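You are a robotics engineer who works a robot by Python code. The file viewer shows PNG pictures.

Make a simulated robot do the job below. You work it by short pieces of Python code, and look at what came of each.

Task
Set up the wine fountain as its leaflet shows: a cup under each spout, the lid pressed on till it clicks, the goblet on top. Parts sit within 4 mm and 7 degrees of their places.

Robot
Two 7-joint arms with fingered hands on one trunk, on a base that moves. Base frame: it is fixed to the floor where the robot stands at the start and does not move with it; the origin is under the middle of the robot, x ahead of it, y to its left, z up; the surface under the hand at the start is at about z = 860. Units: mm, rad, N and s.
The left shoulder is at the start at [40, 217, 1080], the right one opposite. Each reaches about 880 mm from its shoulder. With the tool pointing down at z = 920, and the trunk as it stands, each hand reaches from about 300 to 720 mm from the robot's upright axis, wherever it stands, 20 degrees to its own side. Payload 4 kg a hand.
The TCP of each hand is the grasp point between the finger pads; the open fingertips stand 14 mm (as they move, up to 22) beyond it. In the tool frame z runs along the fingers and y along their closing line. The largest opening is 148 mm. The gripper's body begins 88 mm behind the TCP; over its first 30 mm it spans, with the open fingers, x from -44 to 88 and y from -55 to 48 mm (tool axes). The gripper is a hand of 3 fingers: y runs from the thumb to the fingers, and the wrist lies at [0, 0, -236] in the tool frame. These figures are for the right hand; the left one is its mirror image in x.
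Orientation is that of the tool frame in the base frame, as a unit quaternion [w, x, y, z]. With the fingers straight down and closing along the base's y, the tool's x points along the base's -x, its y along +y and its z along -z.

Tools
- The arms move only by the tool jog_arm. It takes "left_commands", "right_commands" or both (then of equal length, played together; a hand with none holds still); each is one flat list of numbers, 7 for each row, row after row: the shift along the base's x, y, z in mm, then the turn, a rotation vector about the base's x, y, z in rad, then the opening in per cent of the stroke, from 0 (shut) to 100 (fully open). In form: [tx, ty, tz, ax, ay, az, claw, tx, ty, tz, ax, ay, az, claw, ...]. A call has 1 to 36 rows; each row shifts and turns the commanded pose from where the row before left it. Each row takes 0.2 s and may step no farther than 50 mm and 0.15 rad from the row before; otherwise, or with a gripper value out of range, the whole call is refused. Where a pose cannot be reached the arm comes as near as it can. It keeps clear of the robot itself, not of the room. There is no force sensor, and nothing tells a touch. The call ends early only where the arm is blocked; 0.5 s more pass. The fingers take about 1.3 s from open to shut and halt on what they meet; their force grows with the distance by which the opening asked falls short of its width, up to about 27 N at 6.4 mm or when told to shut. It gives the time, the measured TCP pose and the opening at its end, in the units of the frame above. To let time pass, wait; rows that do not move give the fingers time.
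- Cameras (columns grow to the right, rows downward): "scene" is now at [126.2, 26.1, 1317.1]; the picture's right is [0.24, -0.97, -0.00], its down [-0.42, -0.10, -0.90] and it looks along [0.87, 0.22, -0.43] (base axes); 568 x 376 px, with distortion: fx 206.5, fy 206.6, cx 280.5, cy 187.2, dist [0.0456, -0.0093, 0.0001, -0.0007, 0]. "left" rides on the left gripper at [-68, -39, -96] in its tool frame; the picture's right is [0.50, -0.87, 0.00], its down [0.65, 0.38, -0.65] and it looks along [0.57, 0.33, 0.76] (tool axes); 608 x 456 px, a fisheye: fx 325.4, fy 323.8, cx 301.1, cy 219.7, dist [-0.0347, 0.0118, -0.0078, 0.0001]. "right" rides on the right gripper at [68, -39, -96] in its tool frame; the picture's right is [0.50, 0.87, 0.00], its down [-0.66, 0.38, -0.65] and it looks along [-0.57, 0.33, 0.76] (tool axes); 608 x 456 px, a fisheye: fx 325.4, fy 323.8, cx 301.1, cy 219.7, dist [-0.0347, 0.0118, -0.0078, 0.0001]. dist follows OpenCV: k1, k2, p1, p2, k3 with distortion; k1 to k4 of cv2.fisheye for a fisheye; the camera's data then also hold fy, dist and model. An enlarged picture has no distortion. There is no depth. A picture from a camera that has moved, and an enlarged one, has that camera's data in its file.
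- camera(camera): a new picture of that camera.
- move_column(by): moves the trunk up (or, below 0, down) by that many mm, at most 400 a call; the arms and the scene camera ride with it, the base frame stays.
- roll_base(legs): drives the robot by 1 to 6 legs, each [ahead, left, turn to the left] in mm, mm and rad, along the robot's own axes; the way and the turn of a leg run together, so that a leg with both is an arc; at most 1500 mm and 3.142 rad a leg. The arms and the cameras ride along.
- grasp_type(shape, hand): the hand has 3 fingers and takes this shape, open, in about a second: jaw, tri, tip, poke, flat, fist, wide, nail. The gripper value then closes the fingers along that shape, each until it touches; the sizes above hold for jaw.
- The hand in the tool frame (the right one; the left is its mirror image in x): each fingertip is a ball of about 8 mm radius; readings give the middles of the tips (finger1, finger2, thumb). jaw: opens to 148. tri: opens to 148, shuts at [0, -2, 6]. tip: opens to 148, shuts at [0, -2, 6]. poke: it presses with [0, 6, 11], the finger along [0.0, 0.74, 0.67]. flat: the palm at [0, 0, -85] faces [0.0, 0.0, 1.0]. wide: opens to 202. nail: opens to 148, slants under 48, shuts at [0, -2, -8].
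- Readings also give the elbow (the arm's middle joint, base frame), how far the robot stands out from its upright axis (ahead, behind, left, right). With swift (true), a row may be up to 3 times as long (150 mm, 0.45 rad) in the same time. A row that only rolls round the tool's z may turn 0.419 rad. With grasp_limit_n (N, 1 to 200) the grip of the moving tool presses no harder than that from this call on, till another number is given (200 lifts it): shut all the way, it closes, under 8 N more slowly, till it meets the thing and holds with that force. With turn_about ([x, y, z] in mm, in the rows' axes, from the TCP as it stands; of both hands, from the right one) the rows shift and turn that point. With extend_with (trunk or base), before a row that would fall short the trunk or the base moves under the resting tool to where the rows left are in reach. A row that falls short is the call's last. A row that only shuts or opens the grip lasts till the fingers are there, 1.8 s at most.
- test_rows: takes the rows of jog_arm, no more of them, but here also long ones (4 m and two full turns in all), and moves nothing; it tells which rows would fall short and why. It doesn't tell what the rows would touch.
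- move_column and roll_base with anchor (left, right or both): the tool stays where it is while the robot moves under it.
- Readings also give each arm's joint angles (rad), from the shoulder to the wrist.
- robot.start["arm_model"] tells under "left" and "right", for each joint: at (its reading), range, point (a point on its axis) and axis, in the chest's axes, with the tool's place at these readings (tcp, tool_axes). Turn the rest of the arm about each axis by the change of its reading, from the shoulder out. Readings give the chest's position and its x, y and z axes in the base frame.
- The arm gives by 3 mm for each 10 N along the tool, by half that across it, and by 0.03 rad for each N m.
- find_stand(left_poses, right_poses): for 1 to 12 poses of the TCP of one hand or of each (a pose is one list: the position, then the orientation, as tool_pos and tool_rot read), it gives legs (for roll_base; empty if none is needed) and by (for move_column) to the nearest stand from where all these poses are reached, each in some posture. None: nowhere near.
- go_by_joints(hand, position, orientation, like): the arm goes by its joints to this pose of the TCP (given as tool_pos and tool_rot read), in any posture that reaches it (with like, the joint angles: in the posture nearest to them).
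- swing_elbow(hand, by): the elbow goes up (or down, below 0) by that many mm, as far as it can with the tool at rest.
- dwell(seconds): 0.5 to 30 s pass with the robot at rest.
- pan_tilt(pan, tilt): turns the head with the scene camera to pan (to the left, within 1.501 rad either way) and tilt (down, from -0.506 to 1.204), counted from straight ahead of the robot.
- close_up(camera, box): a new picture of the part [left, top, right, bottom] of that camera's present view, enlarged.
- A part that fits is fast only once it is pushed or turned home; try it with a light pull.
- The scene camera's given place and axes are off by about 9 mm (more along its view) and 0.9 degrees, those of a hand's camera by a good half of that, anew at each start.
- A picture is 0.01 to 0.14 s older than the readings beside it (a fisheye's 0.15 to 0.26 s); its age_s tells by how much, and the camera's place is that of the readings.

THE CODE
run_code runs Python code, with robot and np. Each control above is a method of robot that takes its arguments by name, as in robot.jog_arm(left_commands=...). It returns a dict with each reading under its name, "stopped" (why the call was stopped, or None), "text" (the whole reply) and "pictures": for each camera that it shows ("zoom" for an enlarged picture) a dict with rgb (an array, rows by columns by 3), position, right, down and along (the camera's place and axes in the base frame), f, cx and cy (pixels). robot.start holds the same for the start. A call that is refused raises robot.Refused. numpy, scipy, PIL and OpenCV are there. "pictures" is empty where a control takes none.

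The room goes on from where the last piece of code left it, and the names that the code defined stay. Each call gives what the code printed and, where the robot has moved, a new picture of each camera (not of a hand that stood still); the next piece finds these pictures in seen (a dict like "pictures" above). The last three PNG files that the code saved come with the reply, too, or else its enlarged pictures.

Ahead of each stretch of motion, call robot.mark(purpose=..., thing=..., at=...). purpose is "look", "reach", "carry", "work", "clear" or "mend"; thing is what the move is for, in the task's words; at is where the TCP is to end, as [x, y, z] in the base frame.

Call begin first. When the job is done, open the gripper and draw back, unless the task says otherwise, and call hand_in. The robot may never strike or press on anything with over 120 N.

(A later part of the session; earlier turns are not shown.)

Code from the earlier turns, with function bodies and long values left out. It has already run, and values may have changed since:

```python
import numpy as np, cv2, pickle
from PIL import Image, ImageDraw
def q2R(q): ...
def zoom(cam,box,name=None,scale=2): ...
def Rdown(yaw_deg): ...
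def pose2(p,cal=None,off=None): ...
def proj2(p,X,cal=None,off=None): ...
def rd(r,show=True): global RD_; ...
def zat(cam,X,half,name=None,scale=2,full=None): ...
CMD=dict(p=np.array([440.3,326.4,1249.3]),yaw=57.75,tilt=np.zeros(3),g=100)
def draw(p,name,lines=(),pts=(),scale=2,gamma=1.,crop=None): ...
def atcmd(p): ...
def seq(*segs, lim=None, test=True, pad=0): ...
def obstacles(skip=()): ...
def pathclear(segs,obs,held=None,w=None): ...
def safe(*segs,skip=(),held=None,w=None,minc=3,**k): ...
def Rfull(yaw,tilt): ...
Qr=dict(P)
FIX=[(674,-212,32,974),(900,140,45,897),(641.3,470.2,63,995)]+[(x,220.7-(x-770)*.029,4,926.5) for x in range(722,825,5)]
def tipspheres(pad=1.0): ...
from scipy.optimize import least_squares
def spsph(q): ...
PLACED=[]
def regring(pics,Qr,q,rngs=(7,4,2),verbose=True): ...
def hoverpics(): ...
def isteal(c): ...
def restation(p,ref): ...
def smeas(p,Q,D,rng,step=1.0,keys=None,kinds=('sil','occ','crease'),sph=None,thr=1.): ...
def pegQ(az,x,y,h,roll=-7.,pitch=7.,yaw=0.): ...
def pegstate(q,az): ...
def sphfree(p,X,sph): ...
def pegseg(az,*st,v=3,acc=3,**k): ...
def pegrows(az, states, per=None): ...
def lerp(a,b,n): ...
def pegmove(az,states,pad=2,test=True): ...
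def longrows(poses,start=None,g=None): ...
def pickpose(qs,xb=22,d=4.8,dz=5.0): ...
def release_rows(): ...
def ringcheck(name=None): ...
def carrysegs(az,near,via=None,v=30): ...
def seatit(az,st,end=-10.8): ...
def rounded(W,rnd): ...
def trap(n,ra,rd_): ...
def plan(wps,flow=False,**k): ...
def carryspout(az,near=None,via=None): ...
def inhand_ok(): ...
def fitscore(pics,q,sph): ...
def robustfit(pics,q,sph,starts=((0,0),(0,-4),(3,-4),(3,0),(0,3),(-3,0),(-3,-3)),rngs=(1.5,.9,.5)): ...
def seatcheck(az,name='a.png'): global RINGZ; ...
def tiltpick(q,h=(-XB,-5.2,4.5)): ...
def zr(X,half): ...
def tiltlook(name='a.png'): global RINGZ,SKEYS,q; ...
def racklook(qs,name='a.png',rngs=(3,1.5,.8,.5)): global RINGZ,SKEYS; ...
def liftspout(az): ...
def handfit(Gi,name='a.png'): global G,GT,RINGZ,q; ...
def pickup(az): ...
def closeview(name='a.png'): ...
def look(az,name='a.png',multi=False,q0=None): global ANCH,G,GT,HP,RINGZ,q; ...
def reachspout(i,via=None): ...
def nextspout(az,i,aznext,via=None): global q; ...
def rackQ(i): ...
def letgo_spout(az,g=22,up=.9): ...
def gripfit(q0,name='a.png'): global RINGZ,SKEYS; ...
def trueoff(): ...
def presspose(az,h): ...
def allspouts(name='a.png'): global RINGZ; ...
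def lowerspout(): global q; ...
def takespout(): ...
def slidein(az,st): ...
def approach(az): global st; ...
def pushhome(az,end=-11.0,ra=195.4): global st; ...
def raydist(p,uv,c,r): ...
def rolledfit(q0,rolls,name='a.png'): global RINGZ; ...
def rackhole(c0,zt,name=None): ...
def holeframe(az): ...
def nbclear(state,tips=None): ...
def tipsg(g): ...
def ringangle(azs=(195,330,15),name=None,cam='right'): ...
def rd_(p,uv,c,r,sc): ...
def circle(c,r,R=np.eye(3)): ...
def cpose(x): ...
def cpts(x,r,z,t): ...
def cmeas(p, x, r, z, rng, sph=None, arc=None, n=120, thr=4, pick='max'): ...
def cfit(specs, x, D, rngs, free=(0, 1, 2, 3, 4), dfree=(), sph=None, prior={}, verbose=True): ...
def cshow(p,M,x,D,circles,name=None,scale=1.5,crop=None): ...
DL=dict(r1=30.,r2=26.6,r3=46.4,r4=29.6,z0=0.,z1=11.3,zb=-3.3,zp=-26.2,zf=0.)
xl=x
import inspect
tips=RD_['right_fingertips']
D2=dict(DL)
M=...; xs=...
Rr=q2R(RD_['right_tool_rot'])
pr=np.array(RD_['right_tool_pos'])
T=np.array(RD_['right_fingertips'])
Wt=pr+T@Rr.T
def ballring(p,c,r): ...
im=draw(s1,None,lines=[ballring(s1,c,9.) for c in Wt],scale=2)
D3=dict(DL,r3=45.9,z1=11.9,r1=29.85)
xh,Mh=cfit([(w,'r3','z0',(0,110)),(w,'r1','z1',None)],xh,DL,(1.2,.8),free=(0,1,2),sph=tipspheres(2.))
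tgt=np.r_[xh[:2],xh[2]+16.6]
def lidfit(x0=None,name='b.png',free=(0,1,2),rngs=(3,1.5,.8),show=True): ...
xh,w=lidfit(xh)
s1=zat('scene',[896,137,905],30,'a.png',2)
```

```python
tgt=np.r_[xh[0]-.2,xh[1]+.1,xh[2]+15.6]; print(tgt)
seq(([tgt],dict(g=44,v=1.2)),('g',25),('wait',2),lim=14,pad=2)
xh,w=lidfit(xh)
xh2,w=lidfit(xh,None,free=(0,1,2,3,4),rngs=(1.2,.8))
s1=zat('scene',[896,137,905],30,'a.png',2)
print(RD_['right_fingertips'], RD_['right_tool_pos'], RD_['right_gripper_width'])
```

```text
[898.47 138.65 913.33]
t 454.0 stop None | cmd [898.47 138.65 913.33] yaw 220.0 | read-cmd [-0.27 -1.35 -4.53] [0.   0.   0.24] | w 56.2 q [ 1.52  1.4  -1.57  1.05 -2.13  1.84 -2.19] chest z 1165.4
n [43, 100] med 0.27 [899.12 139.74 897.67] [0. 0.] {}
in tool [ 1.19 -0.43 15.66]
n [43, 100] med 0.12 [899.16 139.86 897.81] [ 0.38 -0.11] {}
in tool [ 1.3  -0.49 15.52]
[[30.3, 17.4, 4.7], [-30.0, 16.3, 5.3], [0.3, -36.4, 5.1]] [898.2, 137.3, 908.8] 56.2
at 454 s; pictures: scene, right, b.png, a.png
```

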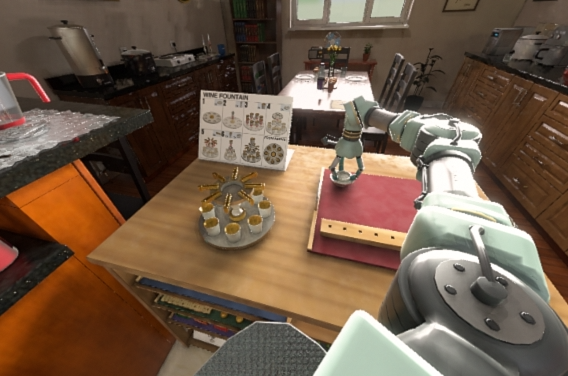

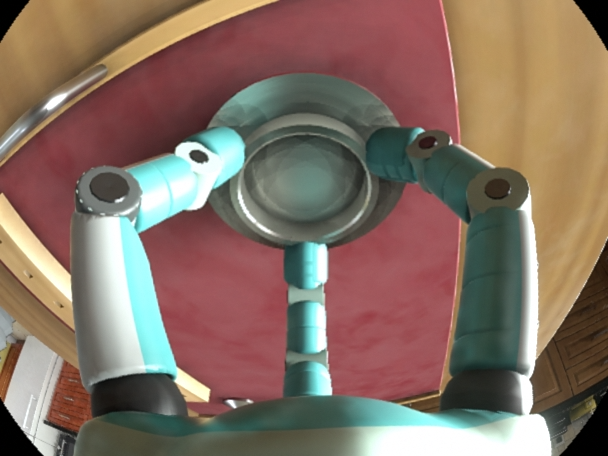

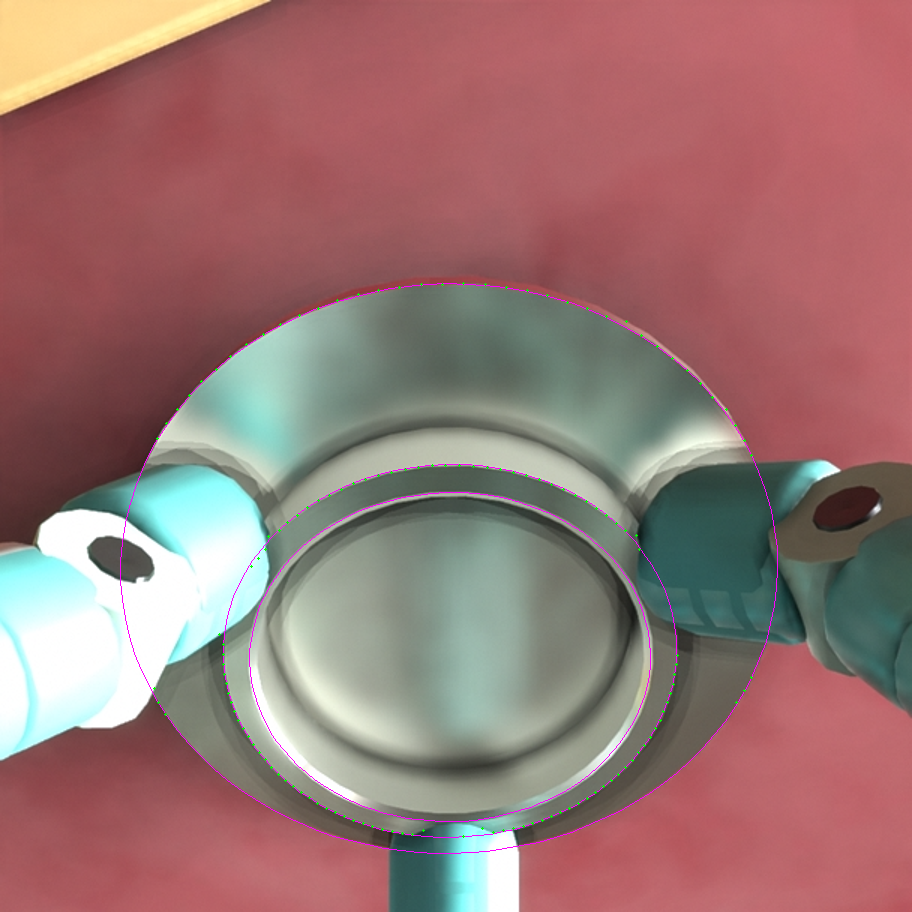

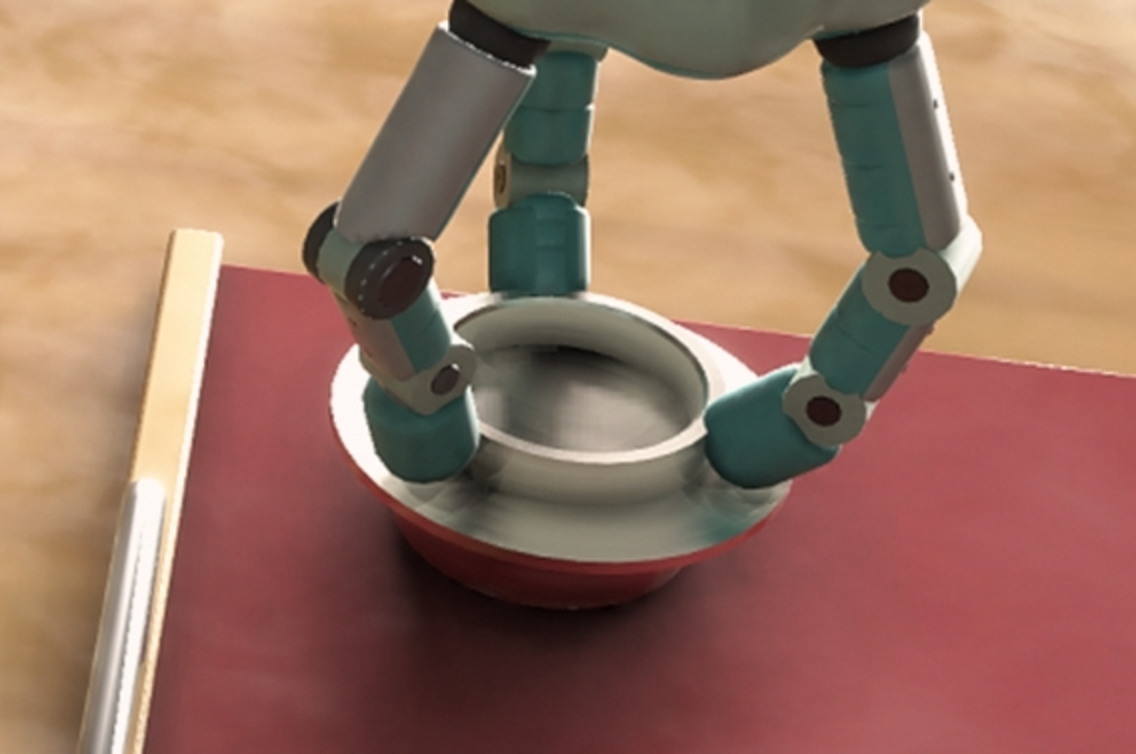

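```python
robot.mark(purpose='carry',thing='lid',at=[641.6,470.3,1026.])
LT=CMD['R'].T@(xh2[:3]-CMD['p'])
seq(([CMD['p']+[0,0,30]],dict(v=10)),pad=2)
x0=np.r_[CMD['p']+CMD['R']@LT,0,0]
xh,w=lidfit(x0,free=(0,1,2,3,4))
s1=zat('scene',x0[:3]+[0,0,3],30,'a.png',2)
print(RD_['right_fingertips'], RD_['right_tool_pos'], RD_['right_gripper_width'])
```

```text
t 455.3 stop None | cmd [898.47 138.65 943.33] yaw 220.0 | read-cmd [-0.37 -1.75 -4.63] [0.   0.   0.35] | w 56.2 q [ 1.6   1.4  -1.57  1.05 -2.22  1.95 -2.24] chest z 1165.4
n [43, 101] med 0.12 [899.17 139.85 927.79] [ 0.38 -0.14] {}
in tool [ 1.31 -0.47 15.55]
[[30.3, 17.4, 4.7], [-30.0, 16.3, 5.3], [0.3, -36.4, 5.1]] [898.1, 136.9, 938.7] 56.2
at 455 s; pictures: scene, right, b.png, a.png
```

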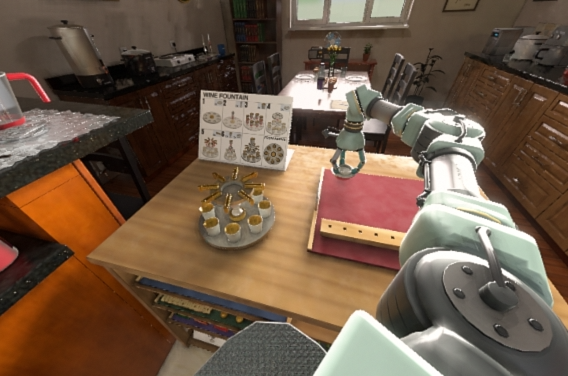

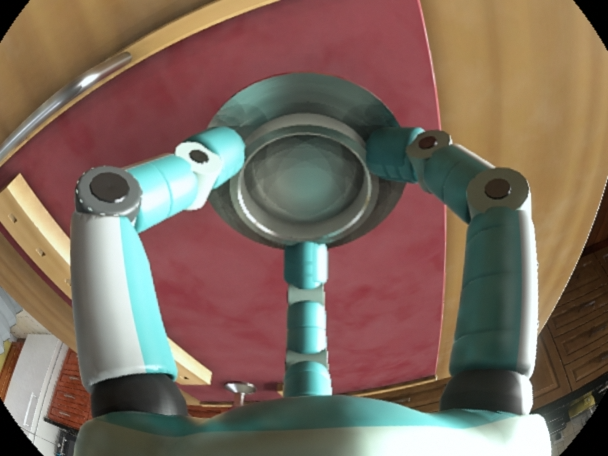

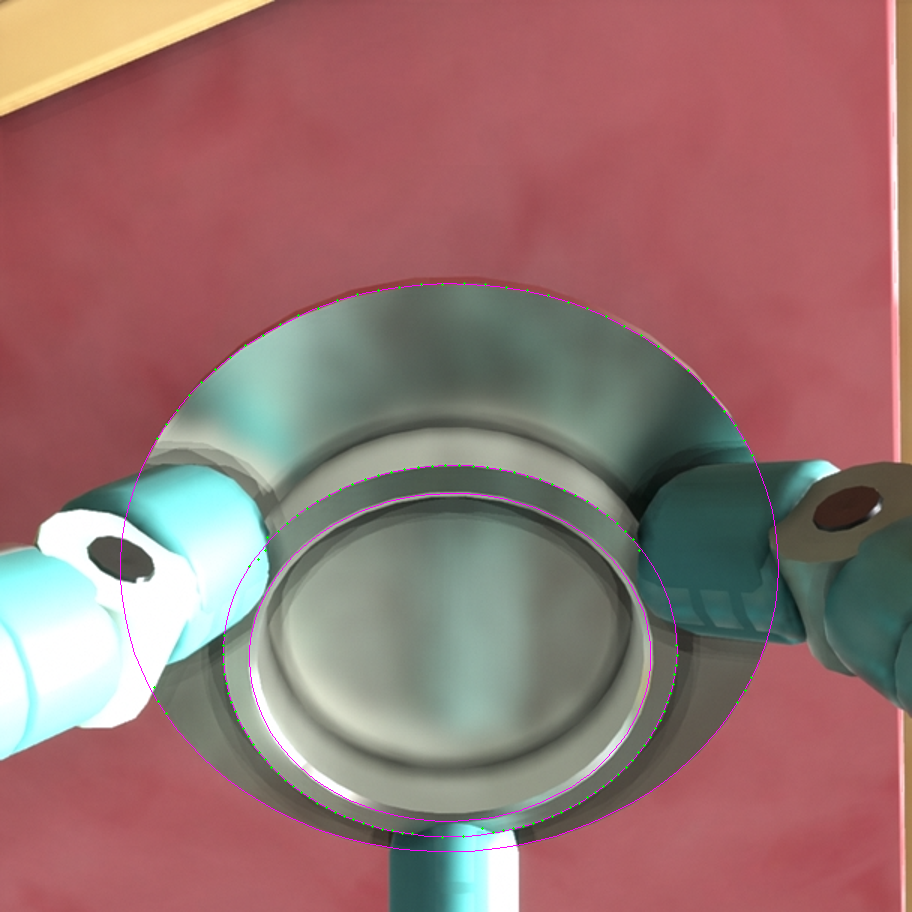

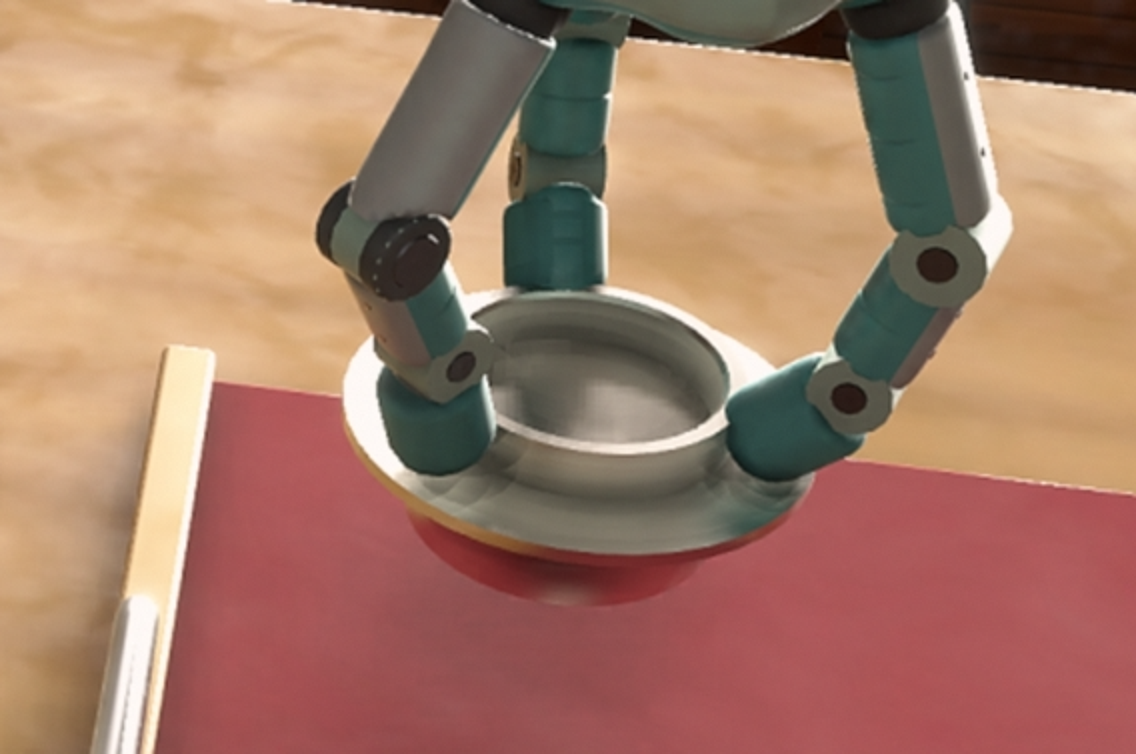

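```python
Q0=ringcheck(); print({k:round(float(Q0[k]),4) for k in('r_x','r_y','r_z','r_a','r_tx','r_ty')})
LT=CMD['R'].T@(xh[:3]-CMD['p']); print(LT, RD_["right joints allow a turn about the tool's z of"])
Rn=Rdown(225); print(Rn)
hov=np.r_[np.array([Qr['r_x'],Qr['r_y']])-(Rn@LT)[:2],1058]
segs=(([np.array([880,165,1030.]),np.array([760,320,1078.]),np.r_[hov[:2],1076],hov],dict(yaw=225,v=38,rnd=30)),)
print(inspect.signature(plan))
keep=dict(CMD); a,e=plan(segs[0][0],**segs[0][1]); CMD.update(keep); A=np.array(a).reshape(-1,7); print(np.round(CMD['p']+np.cumsum(A[:,:3],0),0))
print(pathclear(segs,obstacles((1,len(FIX)-1)),(47,43),56))
seq(*segs,test='only')
```

```text
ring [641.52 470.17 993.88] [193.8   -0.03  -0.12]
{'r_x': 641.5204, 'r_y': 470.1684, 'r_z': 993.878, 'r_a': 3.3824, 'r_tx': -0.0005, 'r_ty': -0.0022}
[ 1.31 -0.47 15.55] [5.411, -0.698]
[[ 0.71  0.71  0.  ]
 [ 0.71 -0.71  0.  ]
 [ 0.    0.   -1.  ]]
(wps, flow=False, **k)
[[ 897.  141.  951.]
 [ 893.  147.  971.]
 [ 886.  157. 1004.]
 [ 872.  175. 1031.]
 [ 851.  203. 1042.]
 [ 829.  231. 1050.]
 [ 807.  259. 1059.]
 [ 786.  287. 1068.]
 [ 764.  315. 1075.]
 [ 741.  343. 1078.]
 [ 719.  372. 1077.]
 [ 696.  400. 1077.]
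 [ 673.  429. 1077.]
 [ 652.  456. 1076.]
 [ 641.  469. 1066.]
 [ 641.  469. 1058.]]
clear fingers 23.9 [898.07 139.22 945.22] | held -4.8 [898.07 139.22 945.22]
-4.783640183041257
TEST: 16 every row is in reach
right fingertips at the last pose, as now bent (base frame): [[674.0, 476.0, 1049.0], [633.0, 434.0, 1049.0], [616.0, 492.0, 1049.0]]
at 455 s; pictures: scene, 1629_zoom.png
```

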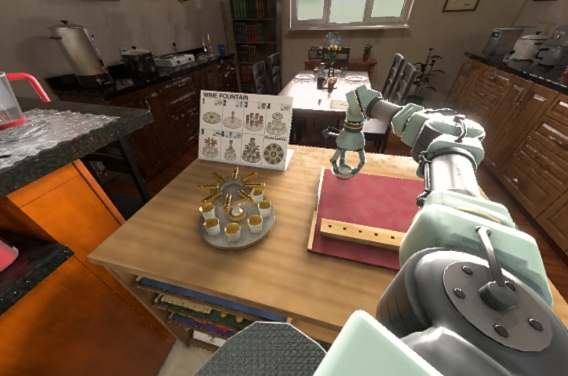

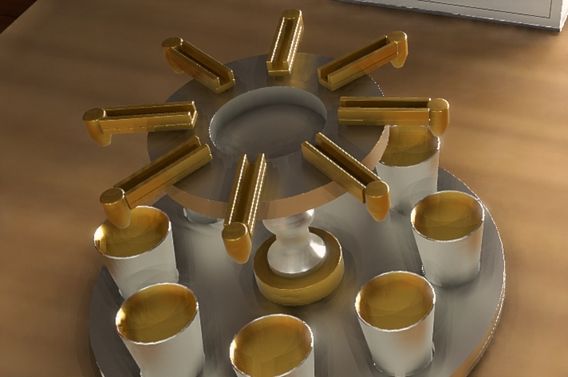

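```python
FIX[:]=[f_ for f_ in FIX if not (f_[0]==896 and abs(f_[1]-136.7)<1)]
r=safe(*segs,held=(47,43),w=56,pad=3)
x0=np.r_[CMD['p']+CMD['R']@LT,0,0]
xh,w=lidfit(x0,None,free=(0,1,2,3,4))
wz=atcmd(zoom('right',[140,0,470,300],'b.png',1.5))
s1=zat('scene',[641,470,1010],50,'a.png',2)
print(RD_['right_fingertips'], RD_['right_tool_pos'], RD_['right_gripper_width'])
```

```text
clear fingers 39.0 [ 640.98  469.01 1058.  ] | held 10.5 [ 640.98  469.01 1058.  ]
t 460.0 stop None | cmd [ 640.98  469.01 1058.  ] yaw 225.0 | read-cmd [ 1.02 -2.21 -4.4 ] [0.23 0.34 0.28] | w 56.2 q [ 1.71  0.81 -1.38  1.53 -2.36  2.36 -1.49] chest z 1165.8
n [40, 97] med 0.15 [ 641.7   470.4  1042.53] [ 0.43 -0.12] {}
in tool [ 1.49 -0.47 15.47]
[[30.3, 17.4, 4.7], [-30.0, 16.3, 5.3], [0.3, -36.4, 5.1]] [642.0, 466.8, 1053.6] 56.2
at 460 s; pictures: scene, right, b.png, a.png
```

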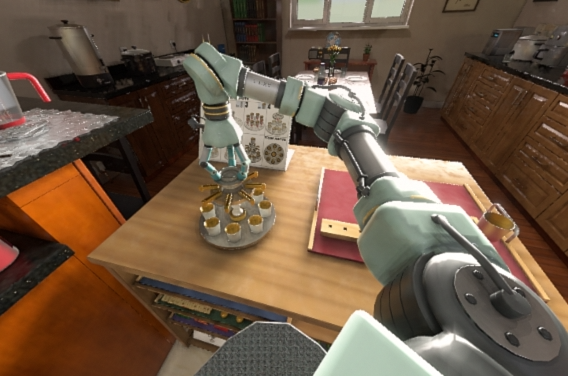

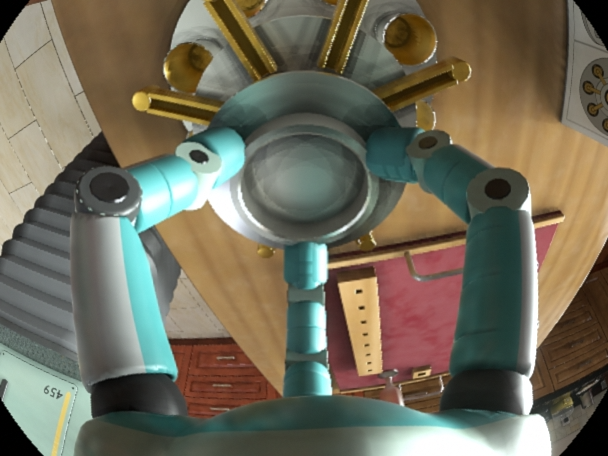

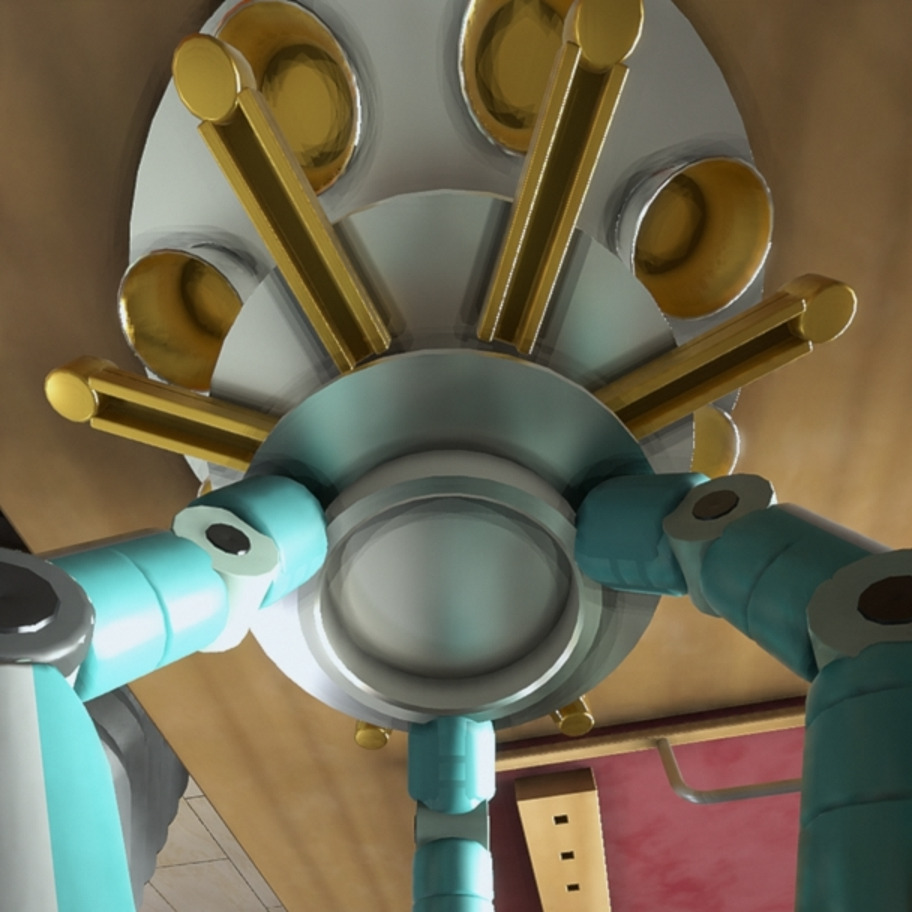

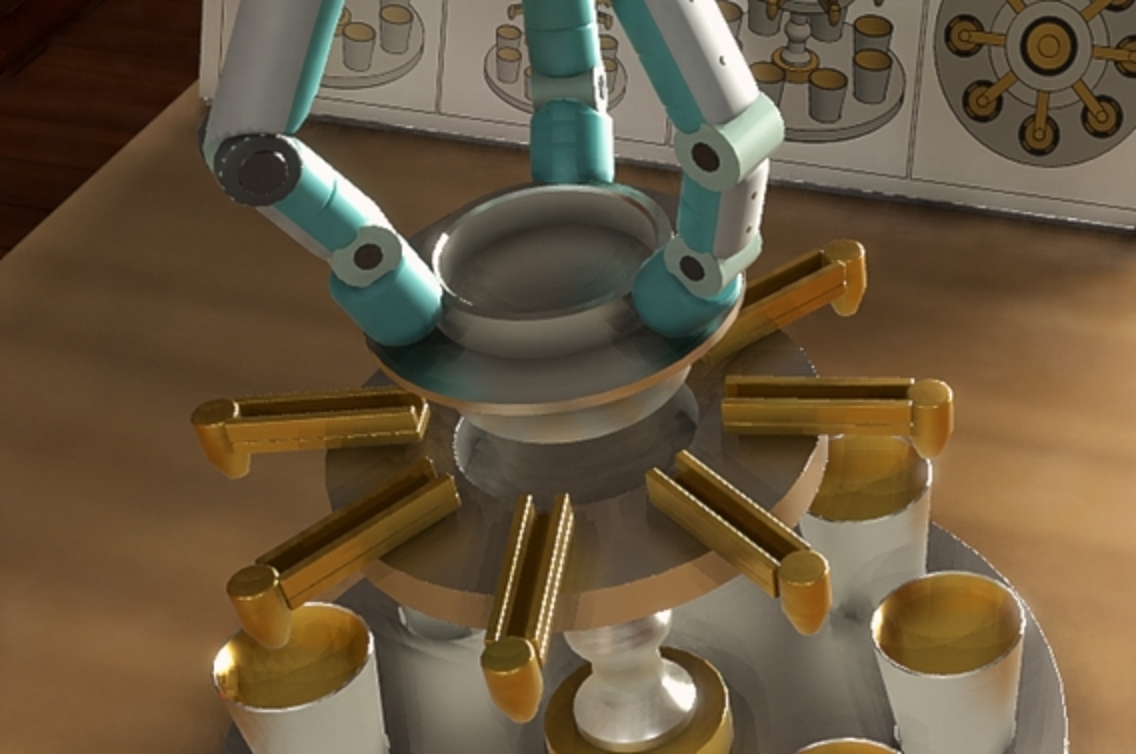

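```python
DR=dict(ro=62.84,ri=30.9,z0=0.)
def lidsph(x,pad=1.5):
    out=[]
    for r_,z_,n_,s_ in ((40,-1.5,36,6),(28,-1.5,24,7),(24,6,24,7),(22,-10,20,8),(22,-18,20,8),(10,0,8,12)):
        out+=[np.r_[c,s_+pad] for c in cpts(x,r_,z_,np.linspace(0,2*np.pi,n_,endpoint=False))]
    return np.array(out)
print(tipspheres(2.).shape, spsph(PLACED[0]).shape)
def spoutsph(): return np.concatenate([spsph(pegQ(az,0,0,-10.5,0,-2.3)) for az in range(15,375,45)])
def relfit(x0,verbose=True,plug=True):
    s=zat('scene',[641.5,470.3,(x0[2]+994)/2-3],40); h=atcmd(zoom('right',[150,0,460,250])); ts=tipspheres(2.)
    xr0=np.r_[Qr['r_x'],Qr['r_y'],Qr['r_z'],0,0]; off=np.array(RD_['right_tool_pos'])-CMD['p']
    xh,Mh=cfit([(h,'r3','z0',(0,110)),(h,'r1','z1',None)],x0,DL,(2,1.2,.8),free=(0,1,2,3,4),sph=ts,verbose=verbose)
    xs=xh.copy(); xs[:3]+=off
    xs,Ms=cfit([(s,'r3','z0',(0,110)),(s,'r1','z1',None)],xs,DL,(3,1.5,.8),free=(0,1,2),sph=ts,verbose=verbose,prior={2:(xs[2],1.)})
    sp=spoutsph()
    rs,Mrs=cfit([(s,'ro','z0',None),(s,'ri','z0',None)],xr0,DR,(1.5,.8),free=(0,1,2),sph=np.concatenate([ts,sp,lidsph(xs)]),verbose=verbose,prior={2:(Qr['r_z'],.1)})
    rh0=xr0.copy(); rh0[:3]+=xh[:3]-xs[:3]; sp2=sp.copy(); sp2[:,:3]+=xh[:3]-xs[:3]
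    rh,Mrh=cfit([(h,'ro','z0',(0,110))],rh0,DR,(3,1.5,.8),free=(0,1,2),sph=np.concatenate([ts,sp2,lidsph(xh)]),verbose=verbose,prior={2:(rh0[2],2.)})
    a=cshow(s,Ms+Mrs,xs,DL,[('r3','z0'),('r1','z1'),('r4','zp')],None,2); d=ImageDraw.Draw(a)
    for rk in('ro','ri'): d.line([tuple(u) for u in (proj2(s,cpts(rs,DR[rk],0,np.linspace(0,6.284,97)))+.5)*2-.5],fill=(0,200,255))
    a.save('a.png'); b=cshow(h,Mh+Mrh,xh,DL,[('r3','z0'),('r1','z1')],None,1.5); d=ImageDraw.Draw(b)
    d.line([tuple(u) for u in (proj2(h,cpts(rh,DR['ro'],0,np.linspace(0,6.284,97)))+.5)*1.5-.5],fill=(0,200,255)); b.save('b.png')
    print('scene lid-ring',xs[:3]-rs[:3],' hand lid-ring',xh[:3]-rh[:3],'in tool',CMD['R'].T@(xh[:3]-CMD['p']))
    return dict(s=s,h=h,xh=xh,xs=xs,rs=rs,rh=rh,Mh=Mh,Ms=Ms,Mrs=Mrs,Mrh=Mrh)
F=relfit(xh)
```

```text
(148, 4) (30, 4)
n [40, 97] med 0.13 [ 641.7   470.43 1042.53] [ 0.45 -0.09] {}
n [56, 64] med 0.16 [ 642.6   468.35 1037.33] [ 0.45 -0.09] {}
n [45, 44] med 0.19 [641.1  469.47 993.7 ] [0. 0.] {}
n [33] med 0.38 [642.76 472.12 995.48] [0. 0.] {}
scene lid-ring [ 1.5  -1.12 43.63]  hand lid-ring [-1.06 -1.69 47.05] in tool [ 1.51 -0.49 15.47]
at 460 s; pictures: a.png, b.png
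```

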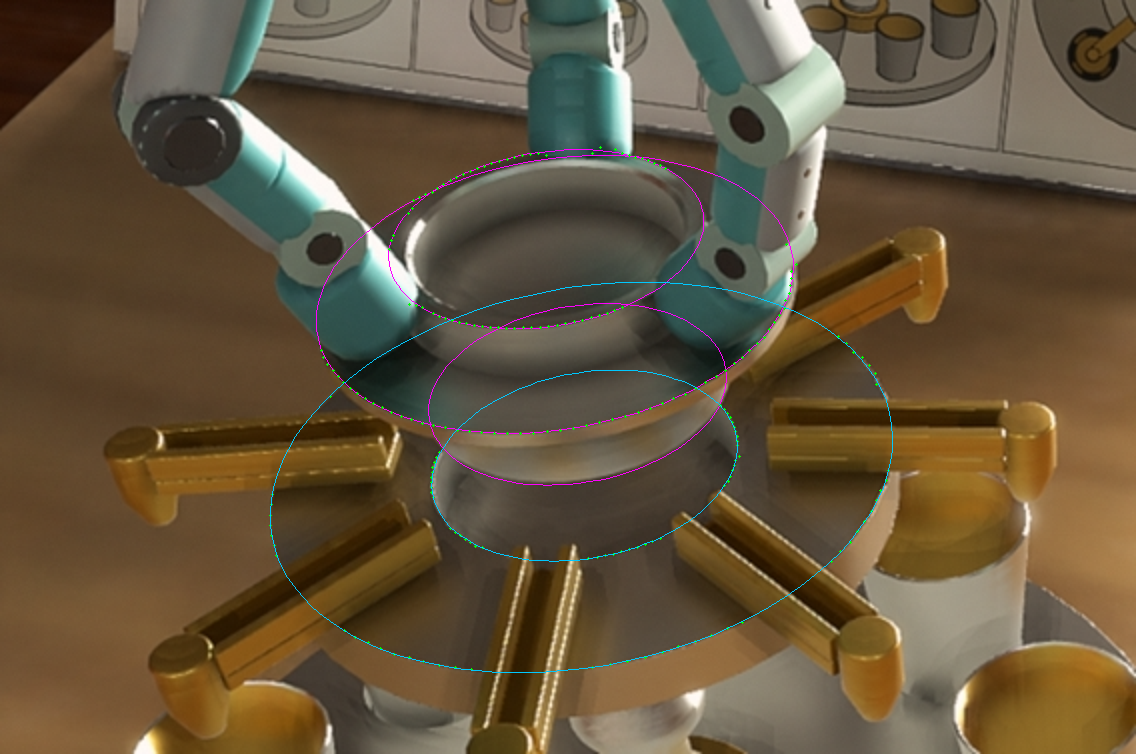

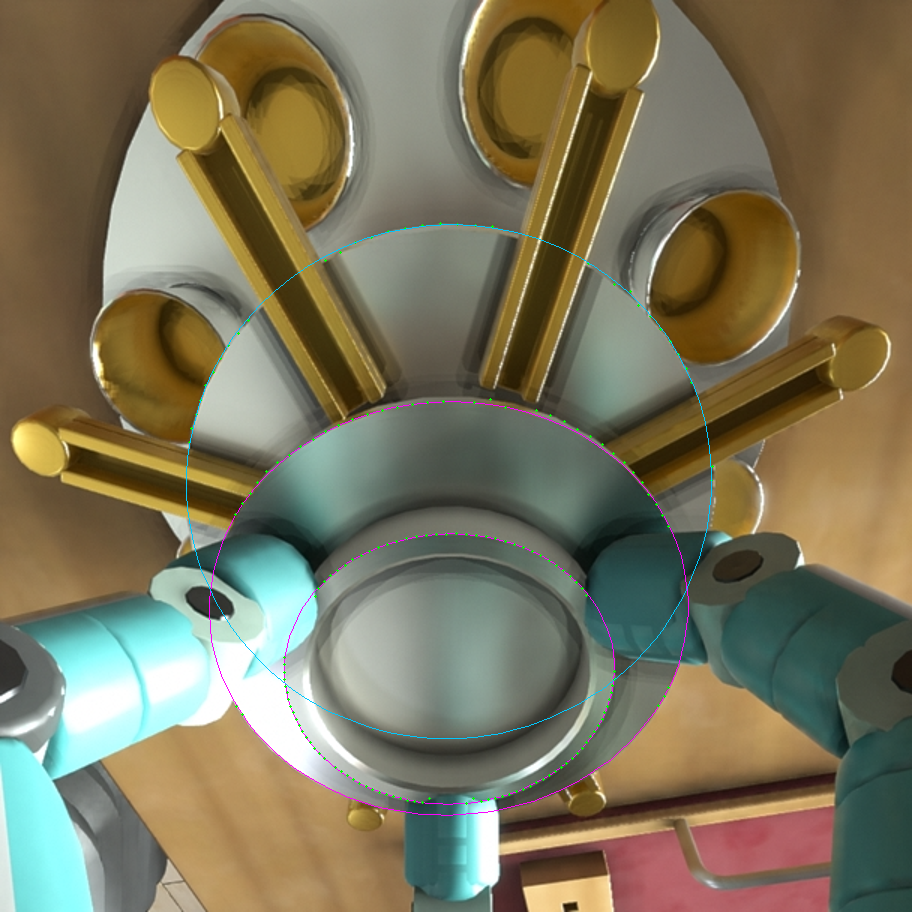

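```python
from scipy.spatial.transform import Rotation as Rot_
def joint(F,verbose=True):
    dR=Rot_.from_matrix(q2R(RD_['right_tool_rot'])@CMD['R'].T).as_rotvec()
    def ress(M,x,D): return np.concatenate([((proj2(m['p'],cpts(x,D[m['rk']],D[m['zk']],m['t']))-m['uv'])*m['nn']).sum(1) for m in M])/.5
    def f(v):
        d=v[:3]; rs=v[3:6]; rh=v[6:9]; lt=v[9:11]; ht=v[11:13]; Rh=Rot_.from_rotvec(np.r_[ht,0]).as_matrix()
        r=np.r_[ress(F['Ms'],np.r_[rs+d,lt],DL),ress(F['Mrs'],np.r_[rs,0,0],DR),ress(F['Mh'],np.r_[rh+Rh@d,lt+ht],DL),ress(F['Mrh'],np.r_[rh,ht],DR)]
        r=np.sign(r)*np.sqrt(2*np.log1p(r*r/2))
        return np.r_[r,(rs[2]-Qr['r_z'])/1.,(ht+dR[:2])/.005]
    v0=np.r_[F['xh'][:3]-F['rh'][:3],F['rs'][:3],F['rh'][:3],F['xh'][3:],0,0]
    r=least_squares(f,v0,x_scale=[1]*9+[.02]*4); v=r.x; sd=np.sqrt(np.diag(np.linalg.inv(r.jac.T@r.jac)))
    if verbose: print('lid-ring',v[:3],'+-',sd[:3],'lid tilt',np.degrees(v[9:11]),'+-',np.degrees(sd[9:11]),'ring in scene',v[3:6],'in hand',v[6:9],'ht',np.degrees(v[11:13]),'dR',np.degrees(dR),'med',np.median(np.abs(r.fun))*.5)
    return v
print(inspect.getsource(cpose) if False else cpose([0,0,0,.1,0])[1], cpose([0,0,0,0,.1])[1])
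v=joint(F)
xs=np.r_[v[3:6]+v[:3],v[9:11]]; D2=dict(DL)
xs2,M=cfit([(F['s'],'r4','zp',(0,70))],xs,D2,(1.5,.8),free=(),dfree=('r4','zp'),sph=spoutsph())
cshow(F['s'],M,xs2,D2,[('r4','zp')],None,4,crop=(700,700,1600,1200)).save('a.png')
zat('scene',[641.5,470.3,1005],18,'b.png',2);
```

```text
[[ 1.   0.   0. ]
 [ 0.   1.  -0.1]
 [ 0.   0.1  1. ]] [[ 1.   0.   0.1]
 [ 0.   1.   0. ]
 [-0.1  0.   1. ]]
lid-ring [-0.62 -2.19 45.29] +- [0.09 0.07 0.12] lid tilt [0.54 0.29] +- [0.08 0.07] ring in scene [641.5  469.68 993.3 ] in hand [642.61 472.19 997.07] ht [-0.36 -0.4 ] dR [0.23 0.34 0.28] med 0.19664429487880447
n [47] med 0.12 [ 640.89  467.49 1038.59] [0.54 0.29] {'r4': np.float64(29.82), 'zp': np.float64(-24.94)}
at 460 s; pictures: a.png, b.png
```

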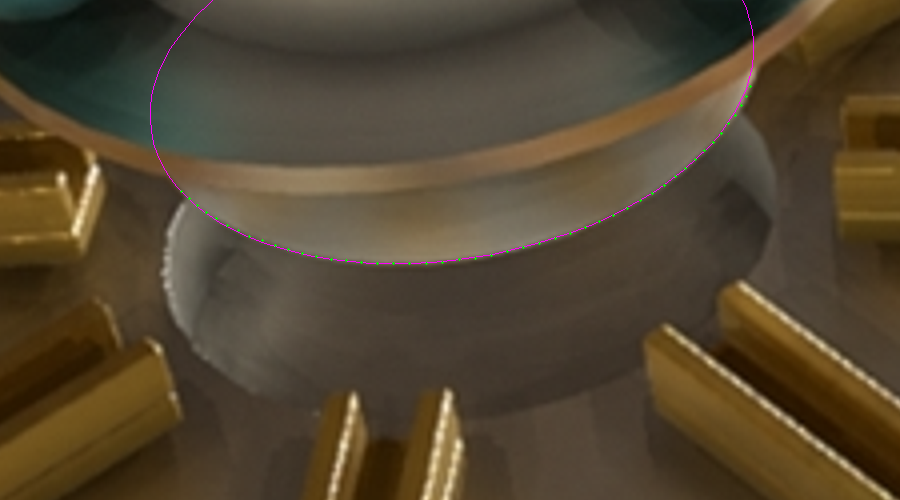

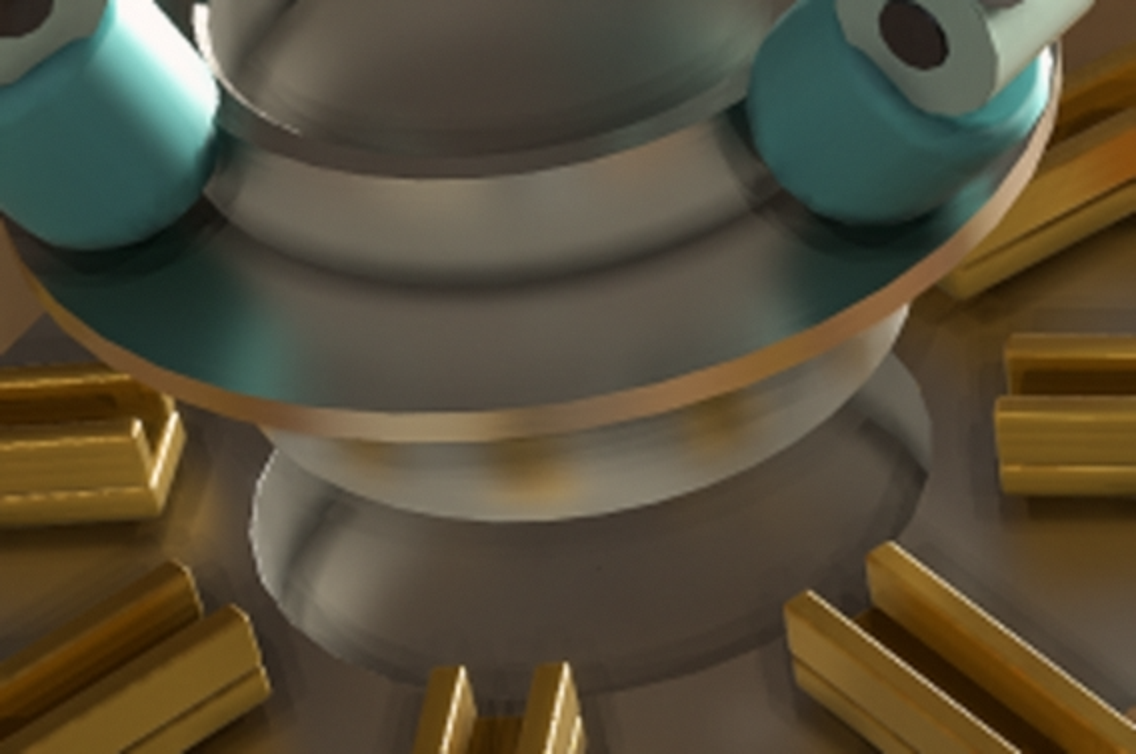

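```python
DL.update(r4=29.9,zp=-25.)
print(Rot_.from_matrix(Rfull(225,np.array([1.,0,0]))@Rdown(225).T).as_rotvec(degrees=True))
tgt=CMD['p']+[.52,2.33,-17.3]
seq(([tgt],dict(tilt=np.array([-.55,-.4,0]),v=5)),pad=3)
x0=np.r_[CMD['p']+CMD['R']@LT,0,0]
F=relfit(x0); v=joint(F)
zat('scene',[641.5,470.3,998],18,'c.png',2);
```

```text
[ 1. -0.  0.]
t 461.5 stop None | cmd [ 641.5   471.34 1040.7 ] yaw 225.0 | read-cmd [ 0.9  -0.84 -4.9 ] [0.28 0.16 0.28] | w 56.5 q [ 1.68  0.81 -1.38  1.54 -2.37  2.33 -1.46] chest z 1165.8
n [38, 96] med 0.16 [ 642.33  472.6  1025.21] [-0.12 -0.52] {}
n [54, 66] med 0.10 [ 642.55  470.48 1021.26] [-0.12 -0.52] {}
n [45, 24] med 0.16 [641.05 469.52 993.67] [0. 0.] {}
n [32] med 0.32 [641.43 471.94 997.38] [0. 0.] {}
scene lid-ring [ 1.5   0.96 27.59]  hand lid-ring [ 0.9   0.66 27.83] in tool [ 1.5  -0.48 15.48]
lid-ring [ 0.97  0.65 28.02] +- [0.06 0.06 0.09] lid tilt [-0.23 -0.49] +- [0.08 0.07] ring in scene [641.06 469.51 993.66] in hand [641.4  471.95 997.16] ht [ 0.05 -0.07] dR [0.28 0.16 0.28] med 0.15732984405044245
at 462 s; pictures: scene, right, a.png, b.png, c.png
```

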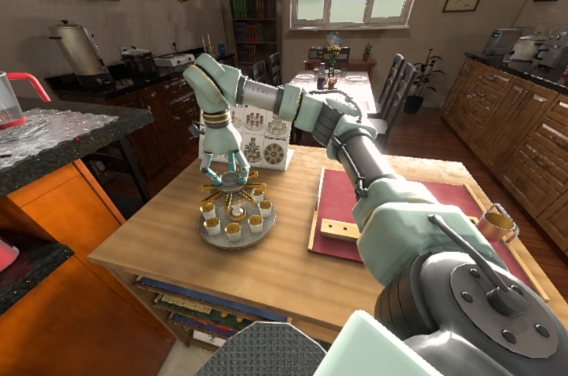

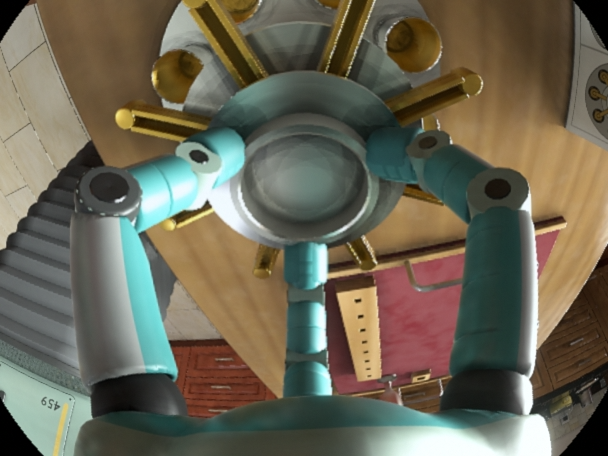

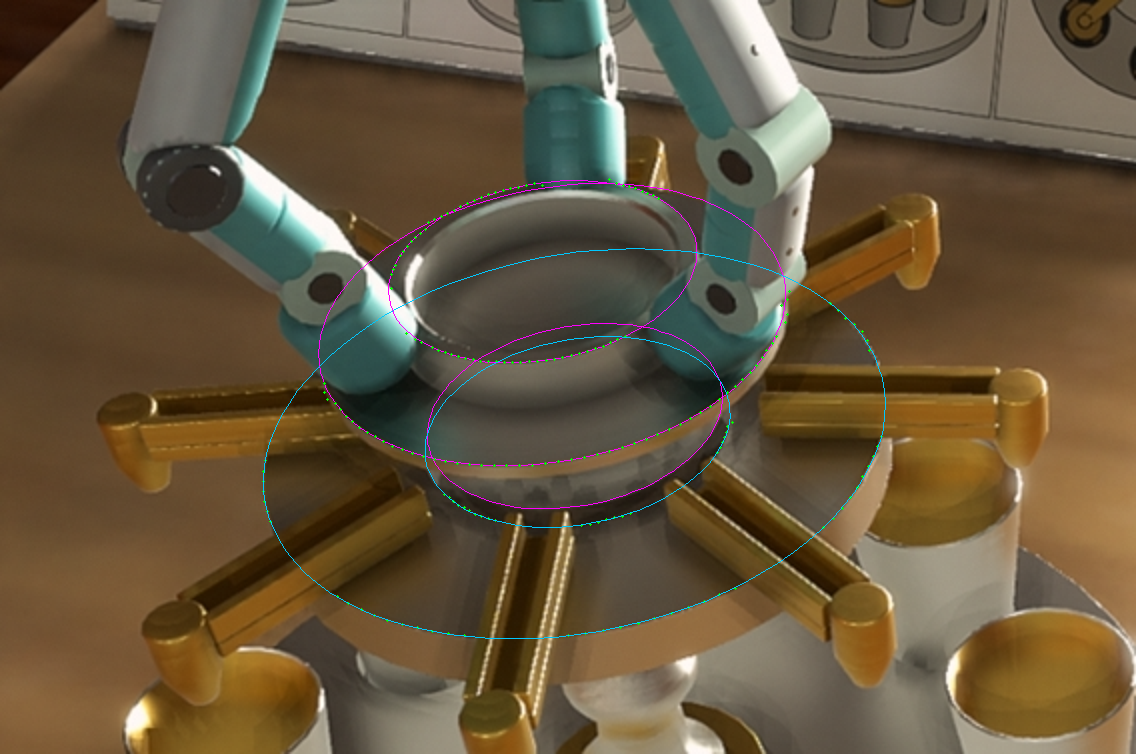

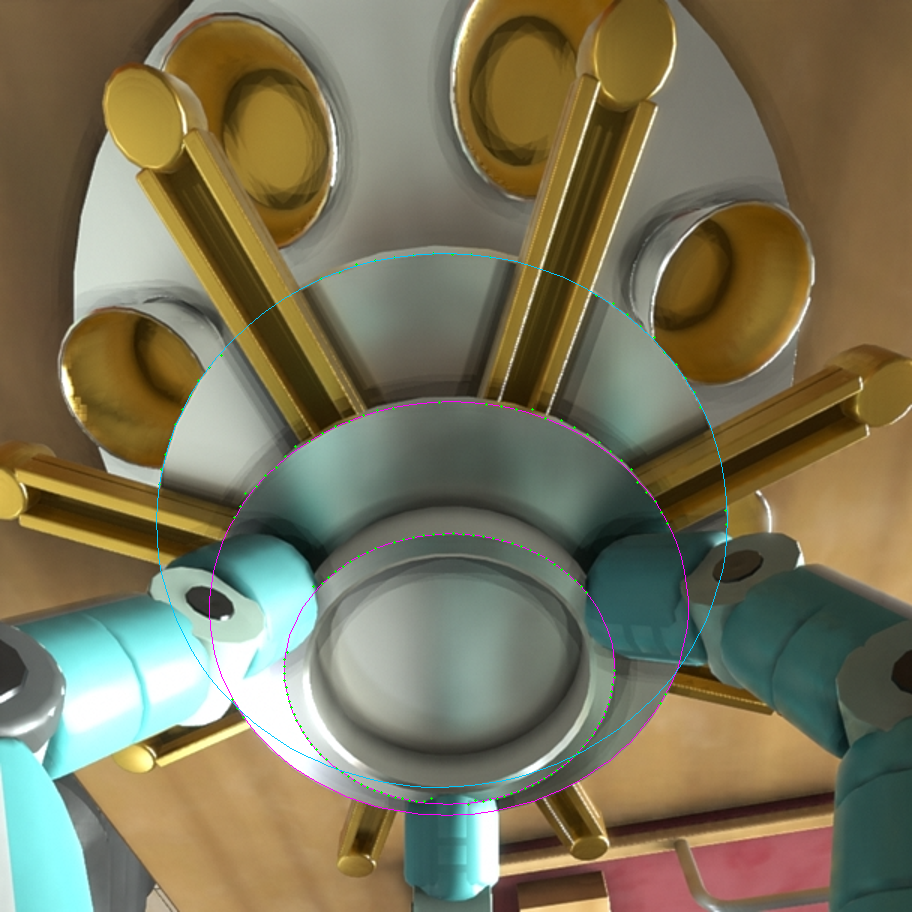

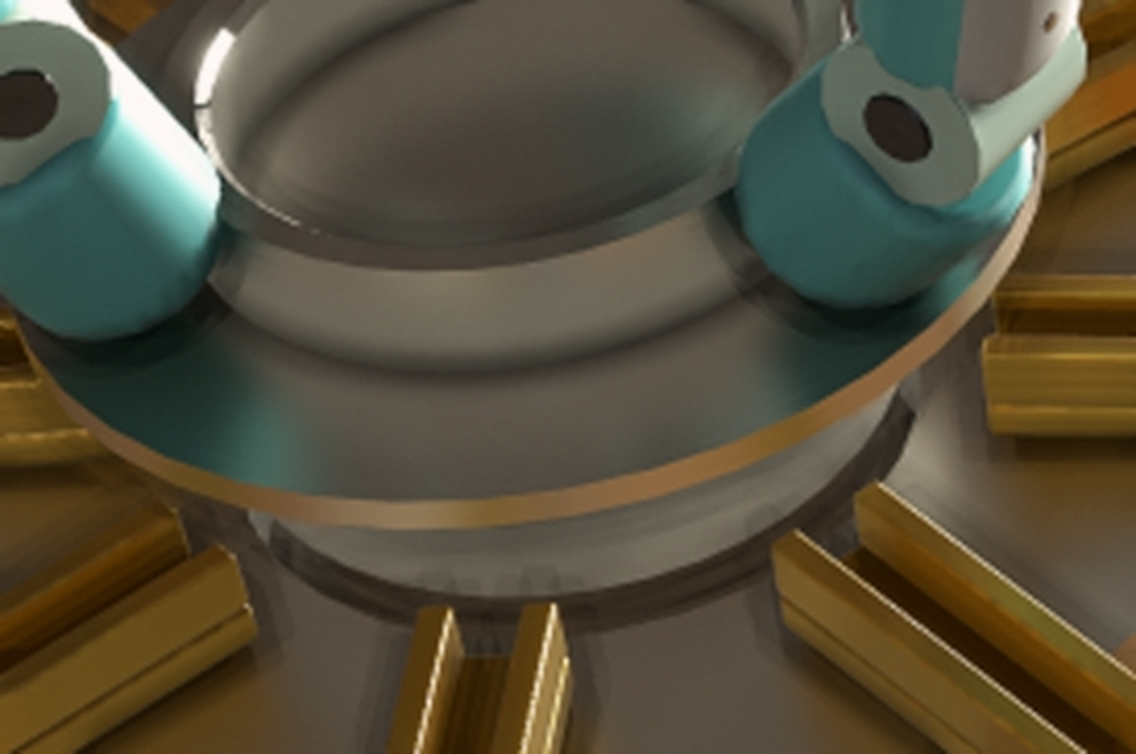

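```python
tgt=CMD['p']+[-.95,-.6,-2.0]
seq(([tgt],dict(tilt=np.array([-.45,-.2,0]),v=1.2)),pad=3)
x0=np.r_[CMD['p']+CMD['R']@LT,0,0]
F=relfit(x0,verbose=False); v=joint(F)
def plugoff(v): return v[:3]+Rot_.from_rotvec(np.r_[v[9:11],0]).apply([0,0,-25])
print('plug bottom',plugoff(v))
zat('scene',[641.5,470.3,998],18,'c.png',2);
```

```text
t 462.6 stop None | cmd [ 640.55  470.74 1038.7 ] yaw 225.0 | read-cmd [-0.25 -0.34 -5.  ] [ 0.18 -0.04  0.28] | w 57.0 q [ 1.67  0.81 -1.38  1.55 -2.37  2.33 -1.45] chest z 1165.8
scene lid-ring [ 0.11  0.34 25.63]  hand lid-ring [-0.29 -0.61 28.5 ] in tool [ 1.48 -0.41 15.29]
lid-ring [-0.88 -0.54 26.74] +- [0.07 0.06 0.1 ] lid tilt [-0.82 -0.42] +- [0.08 0.07] ring in scene [641.73 469.88 993.09] in hand [642.09 472.62 996.63] ht [0.31 0.29] dR [ 0.18 -0.04  0.28] med 0.18421705271863434
plug bottom [-0.7  -0.9   1.74]
at 463 s; pictures: scene, a.png, b.png, c.png
```

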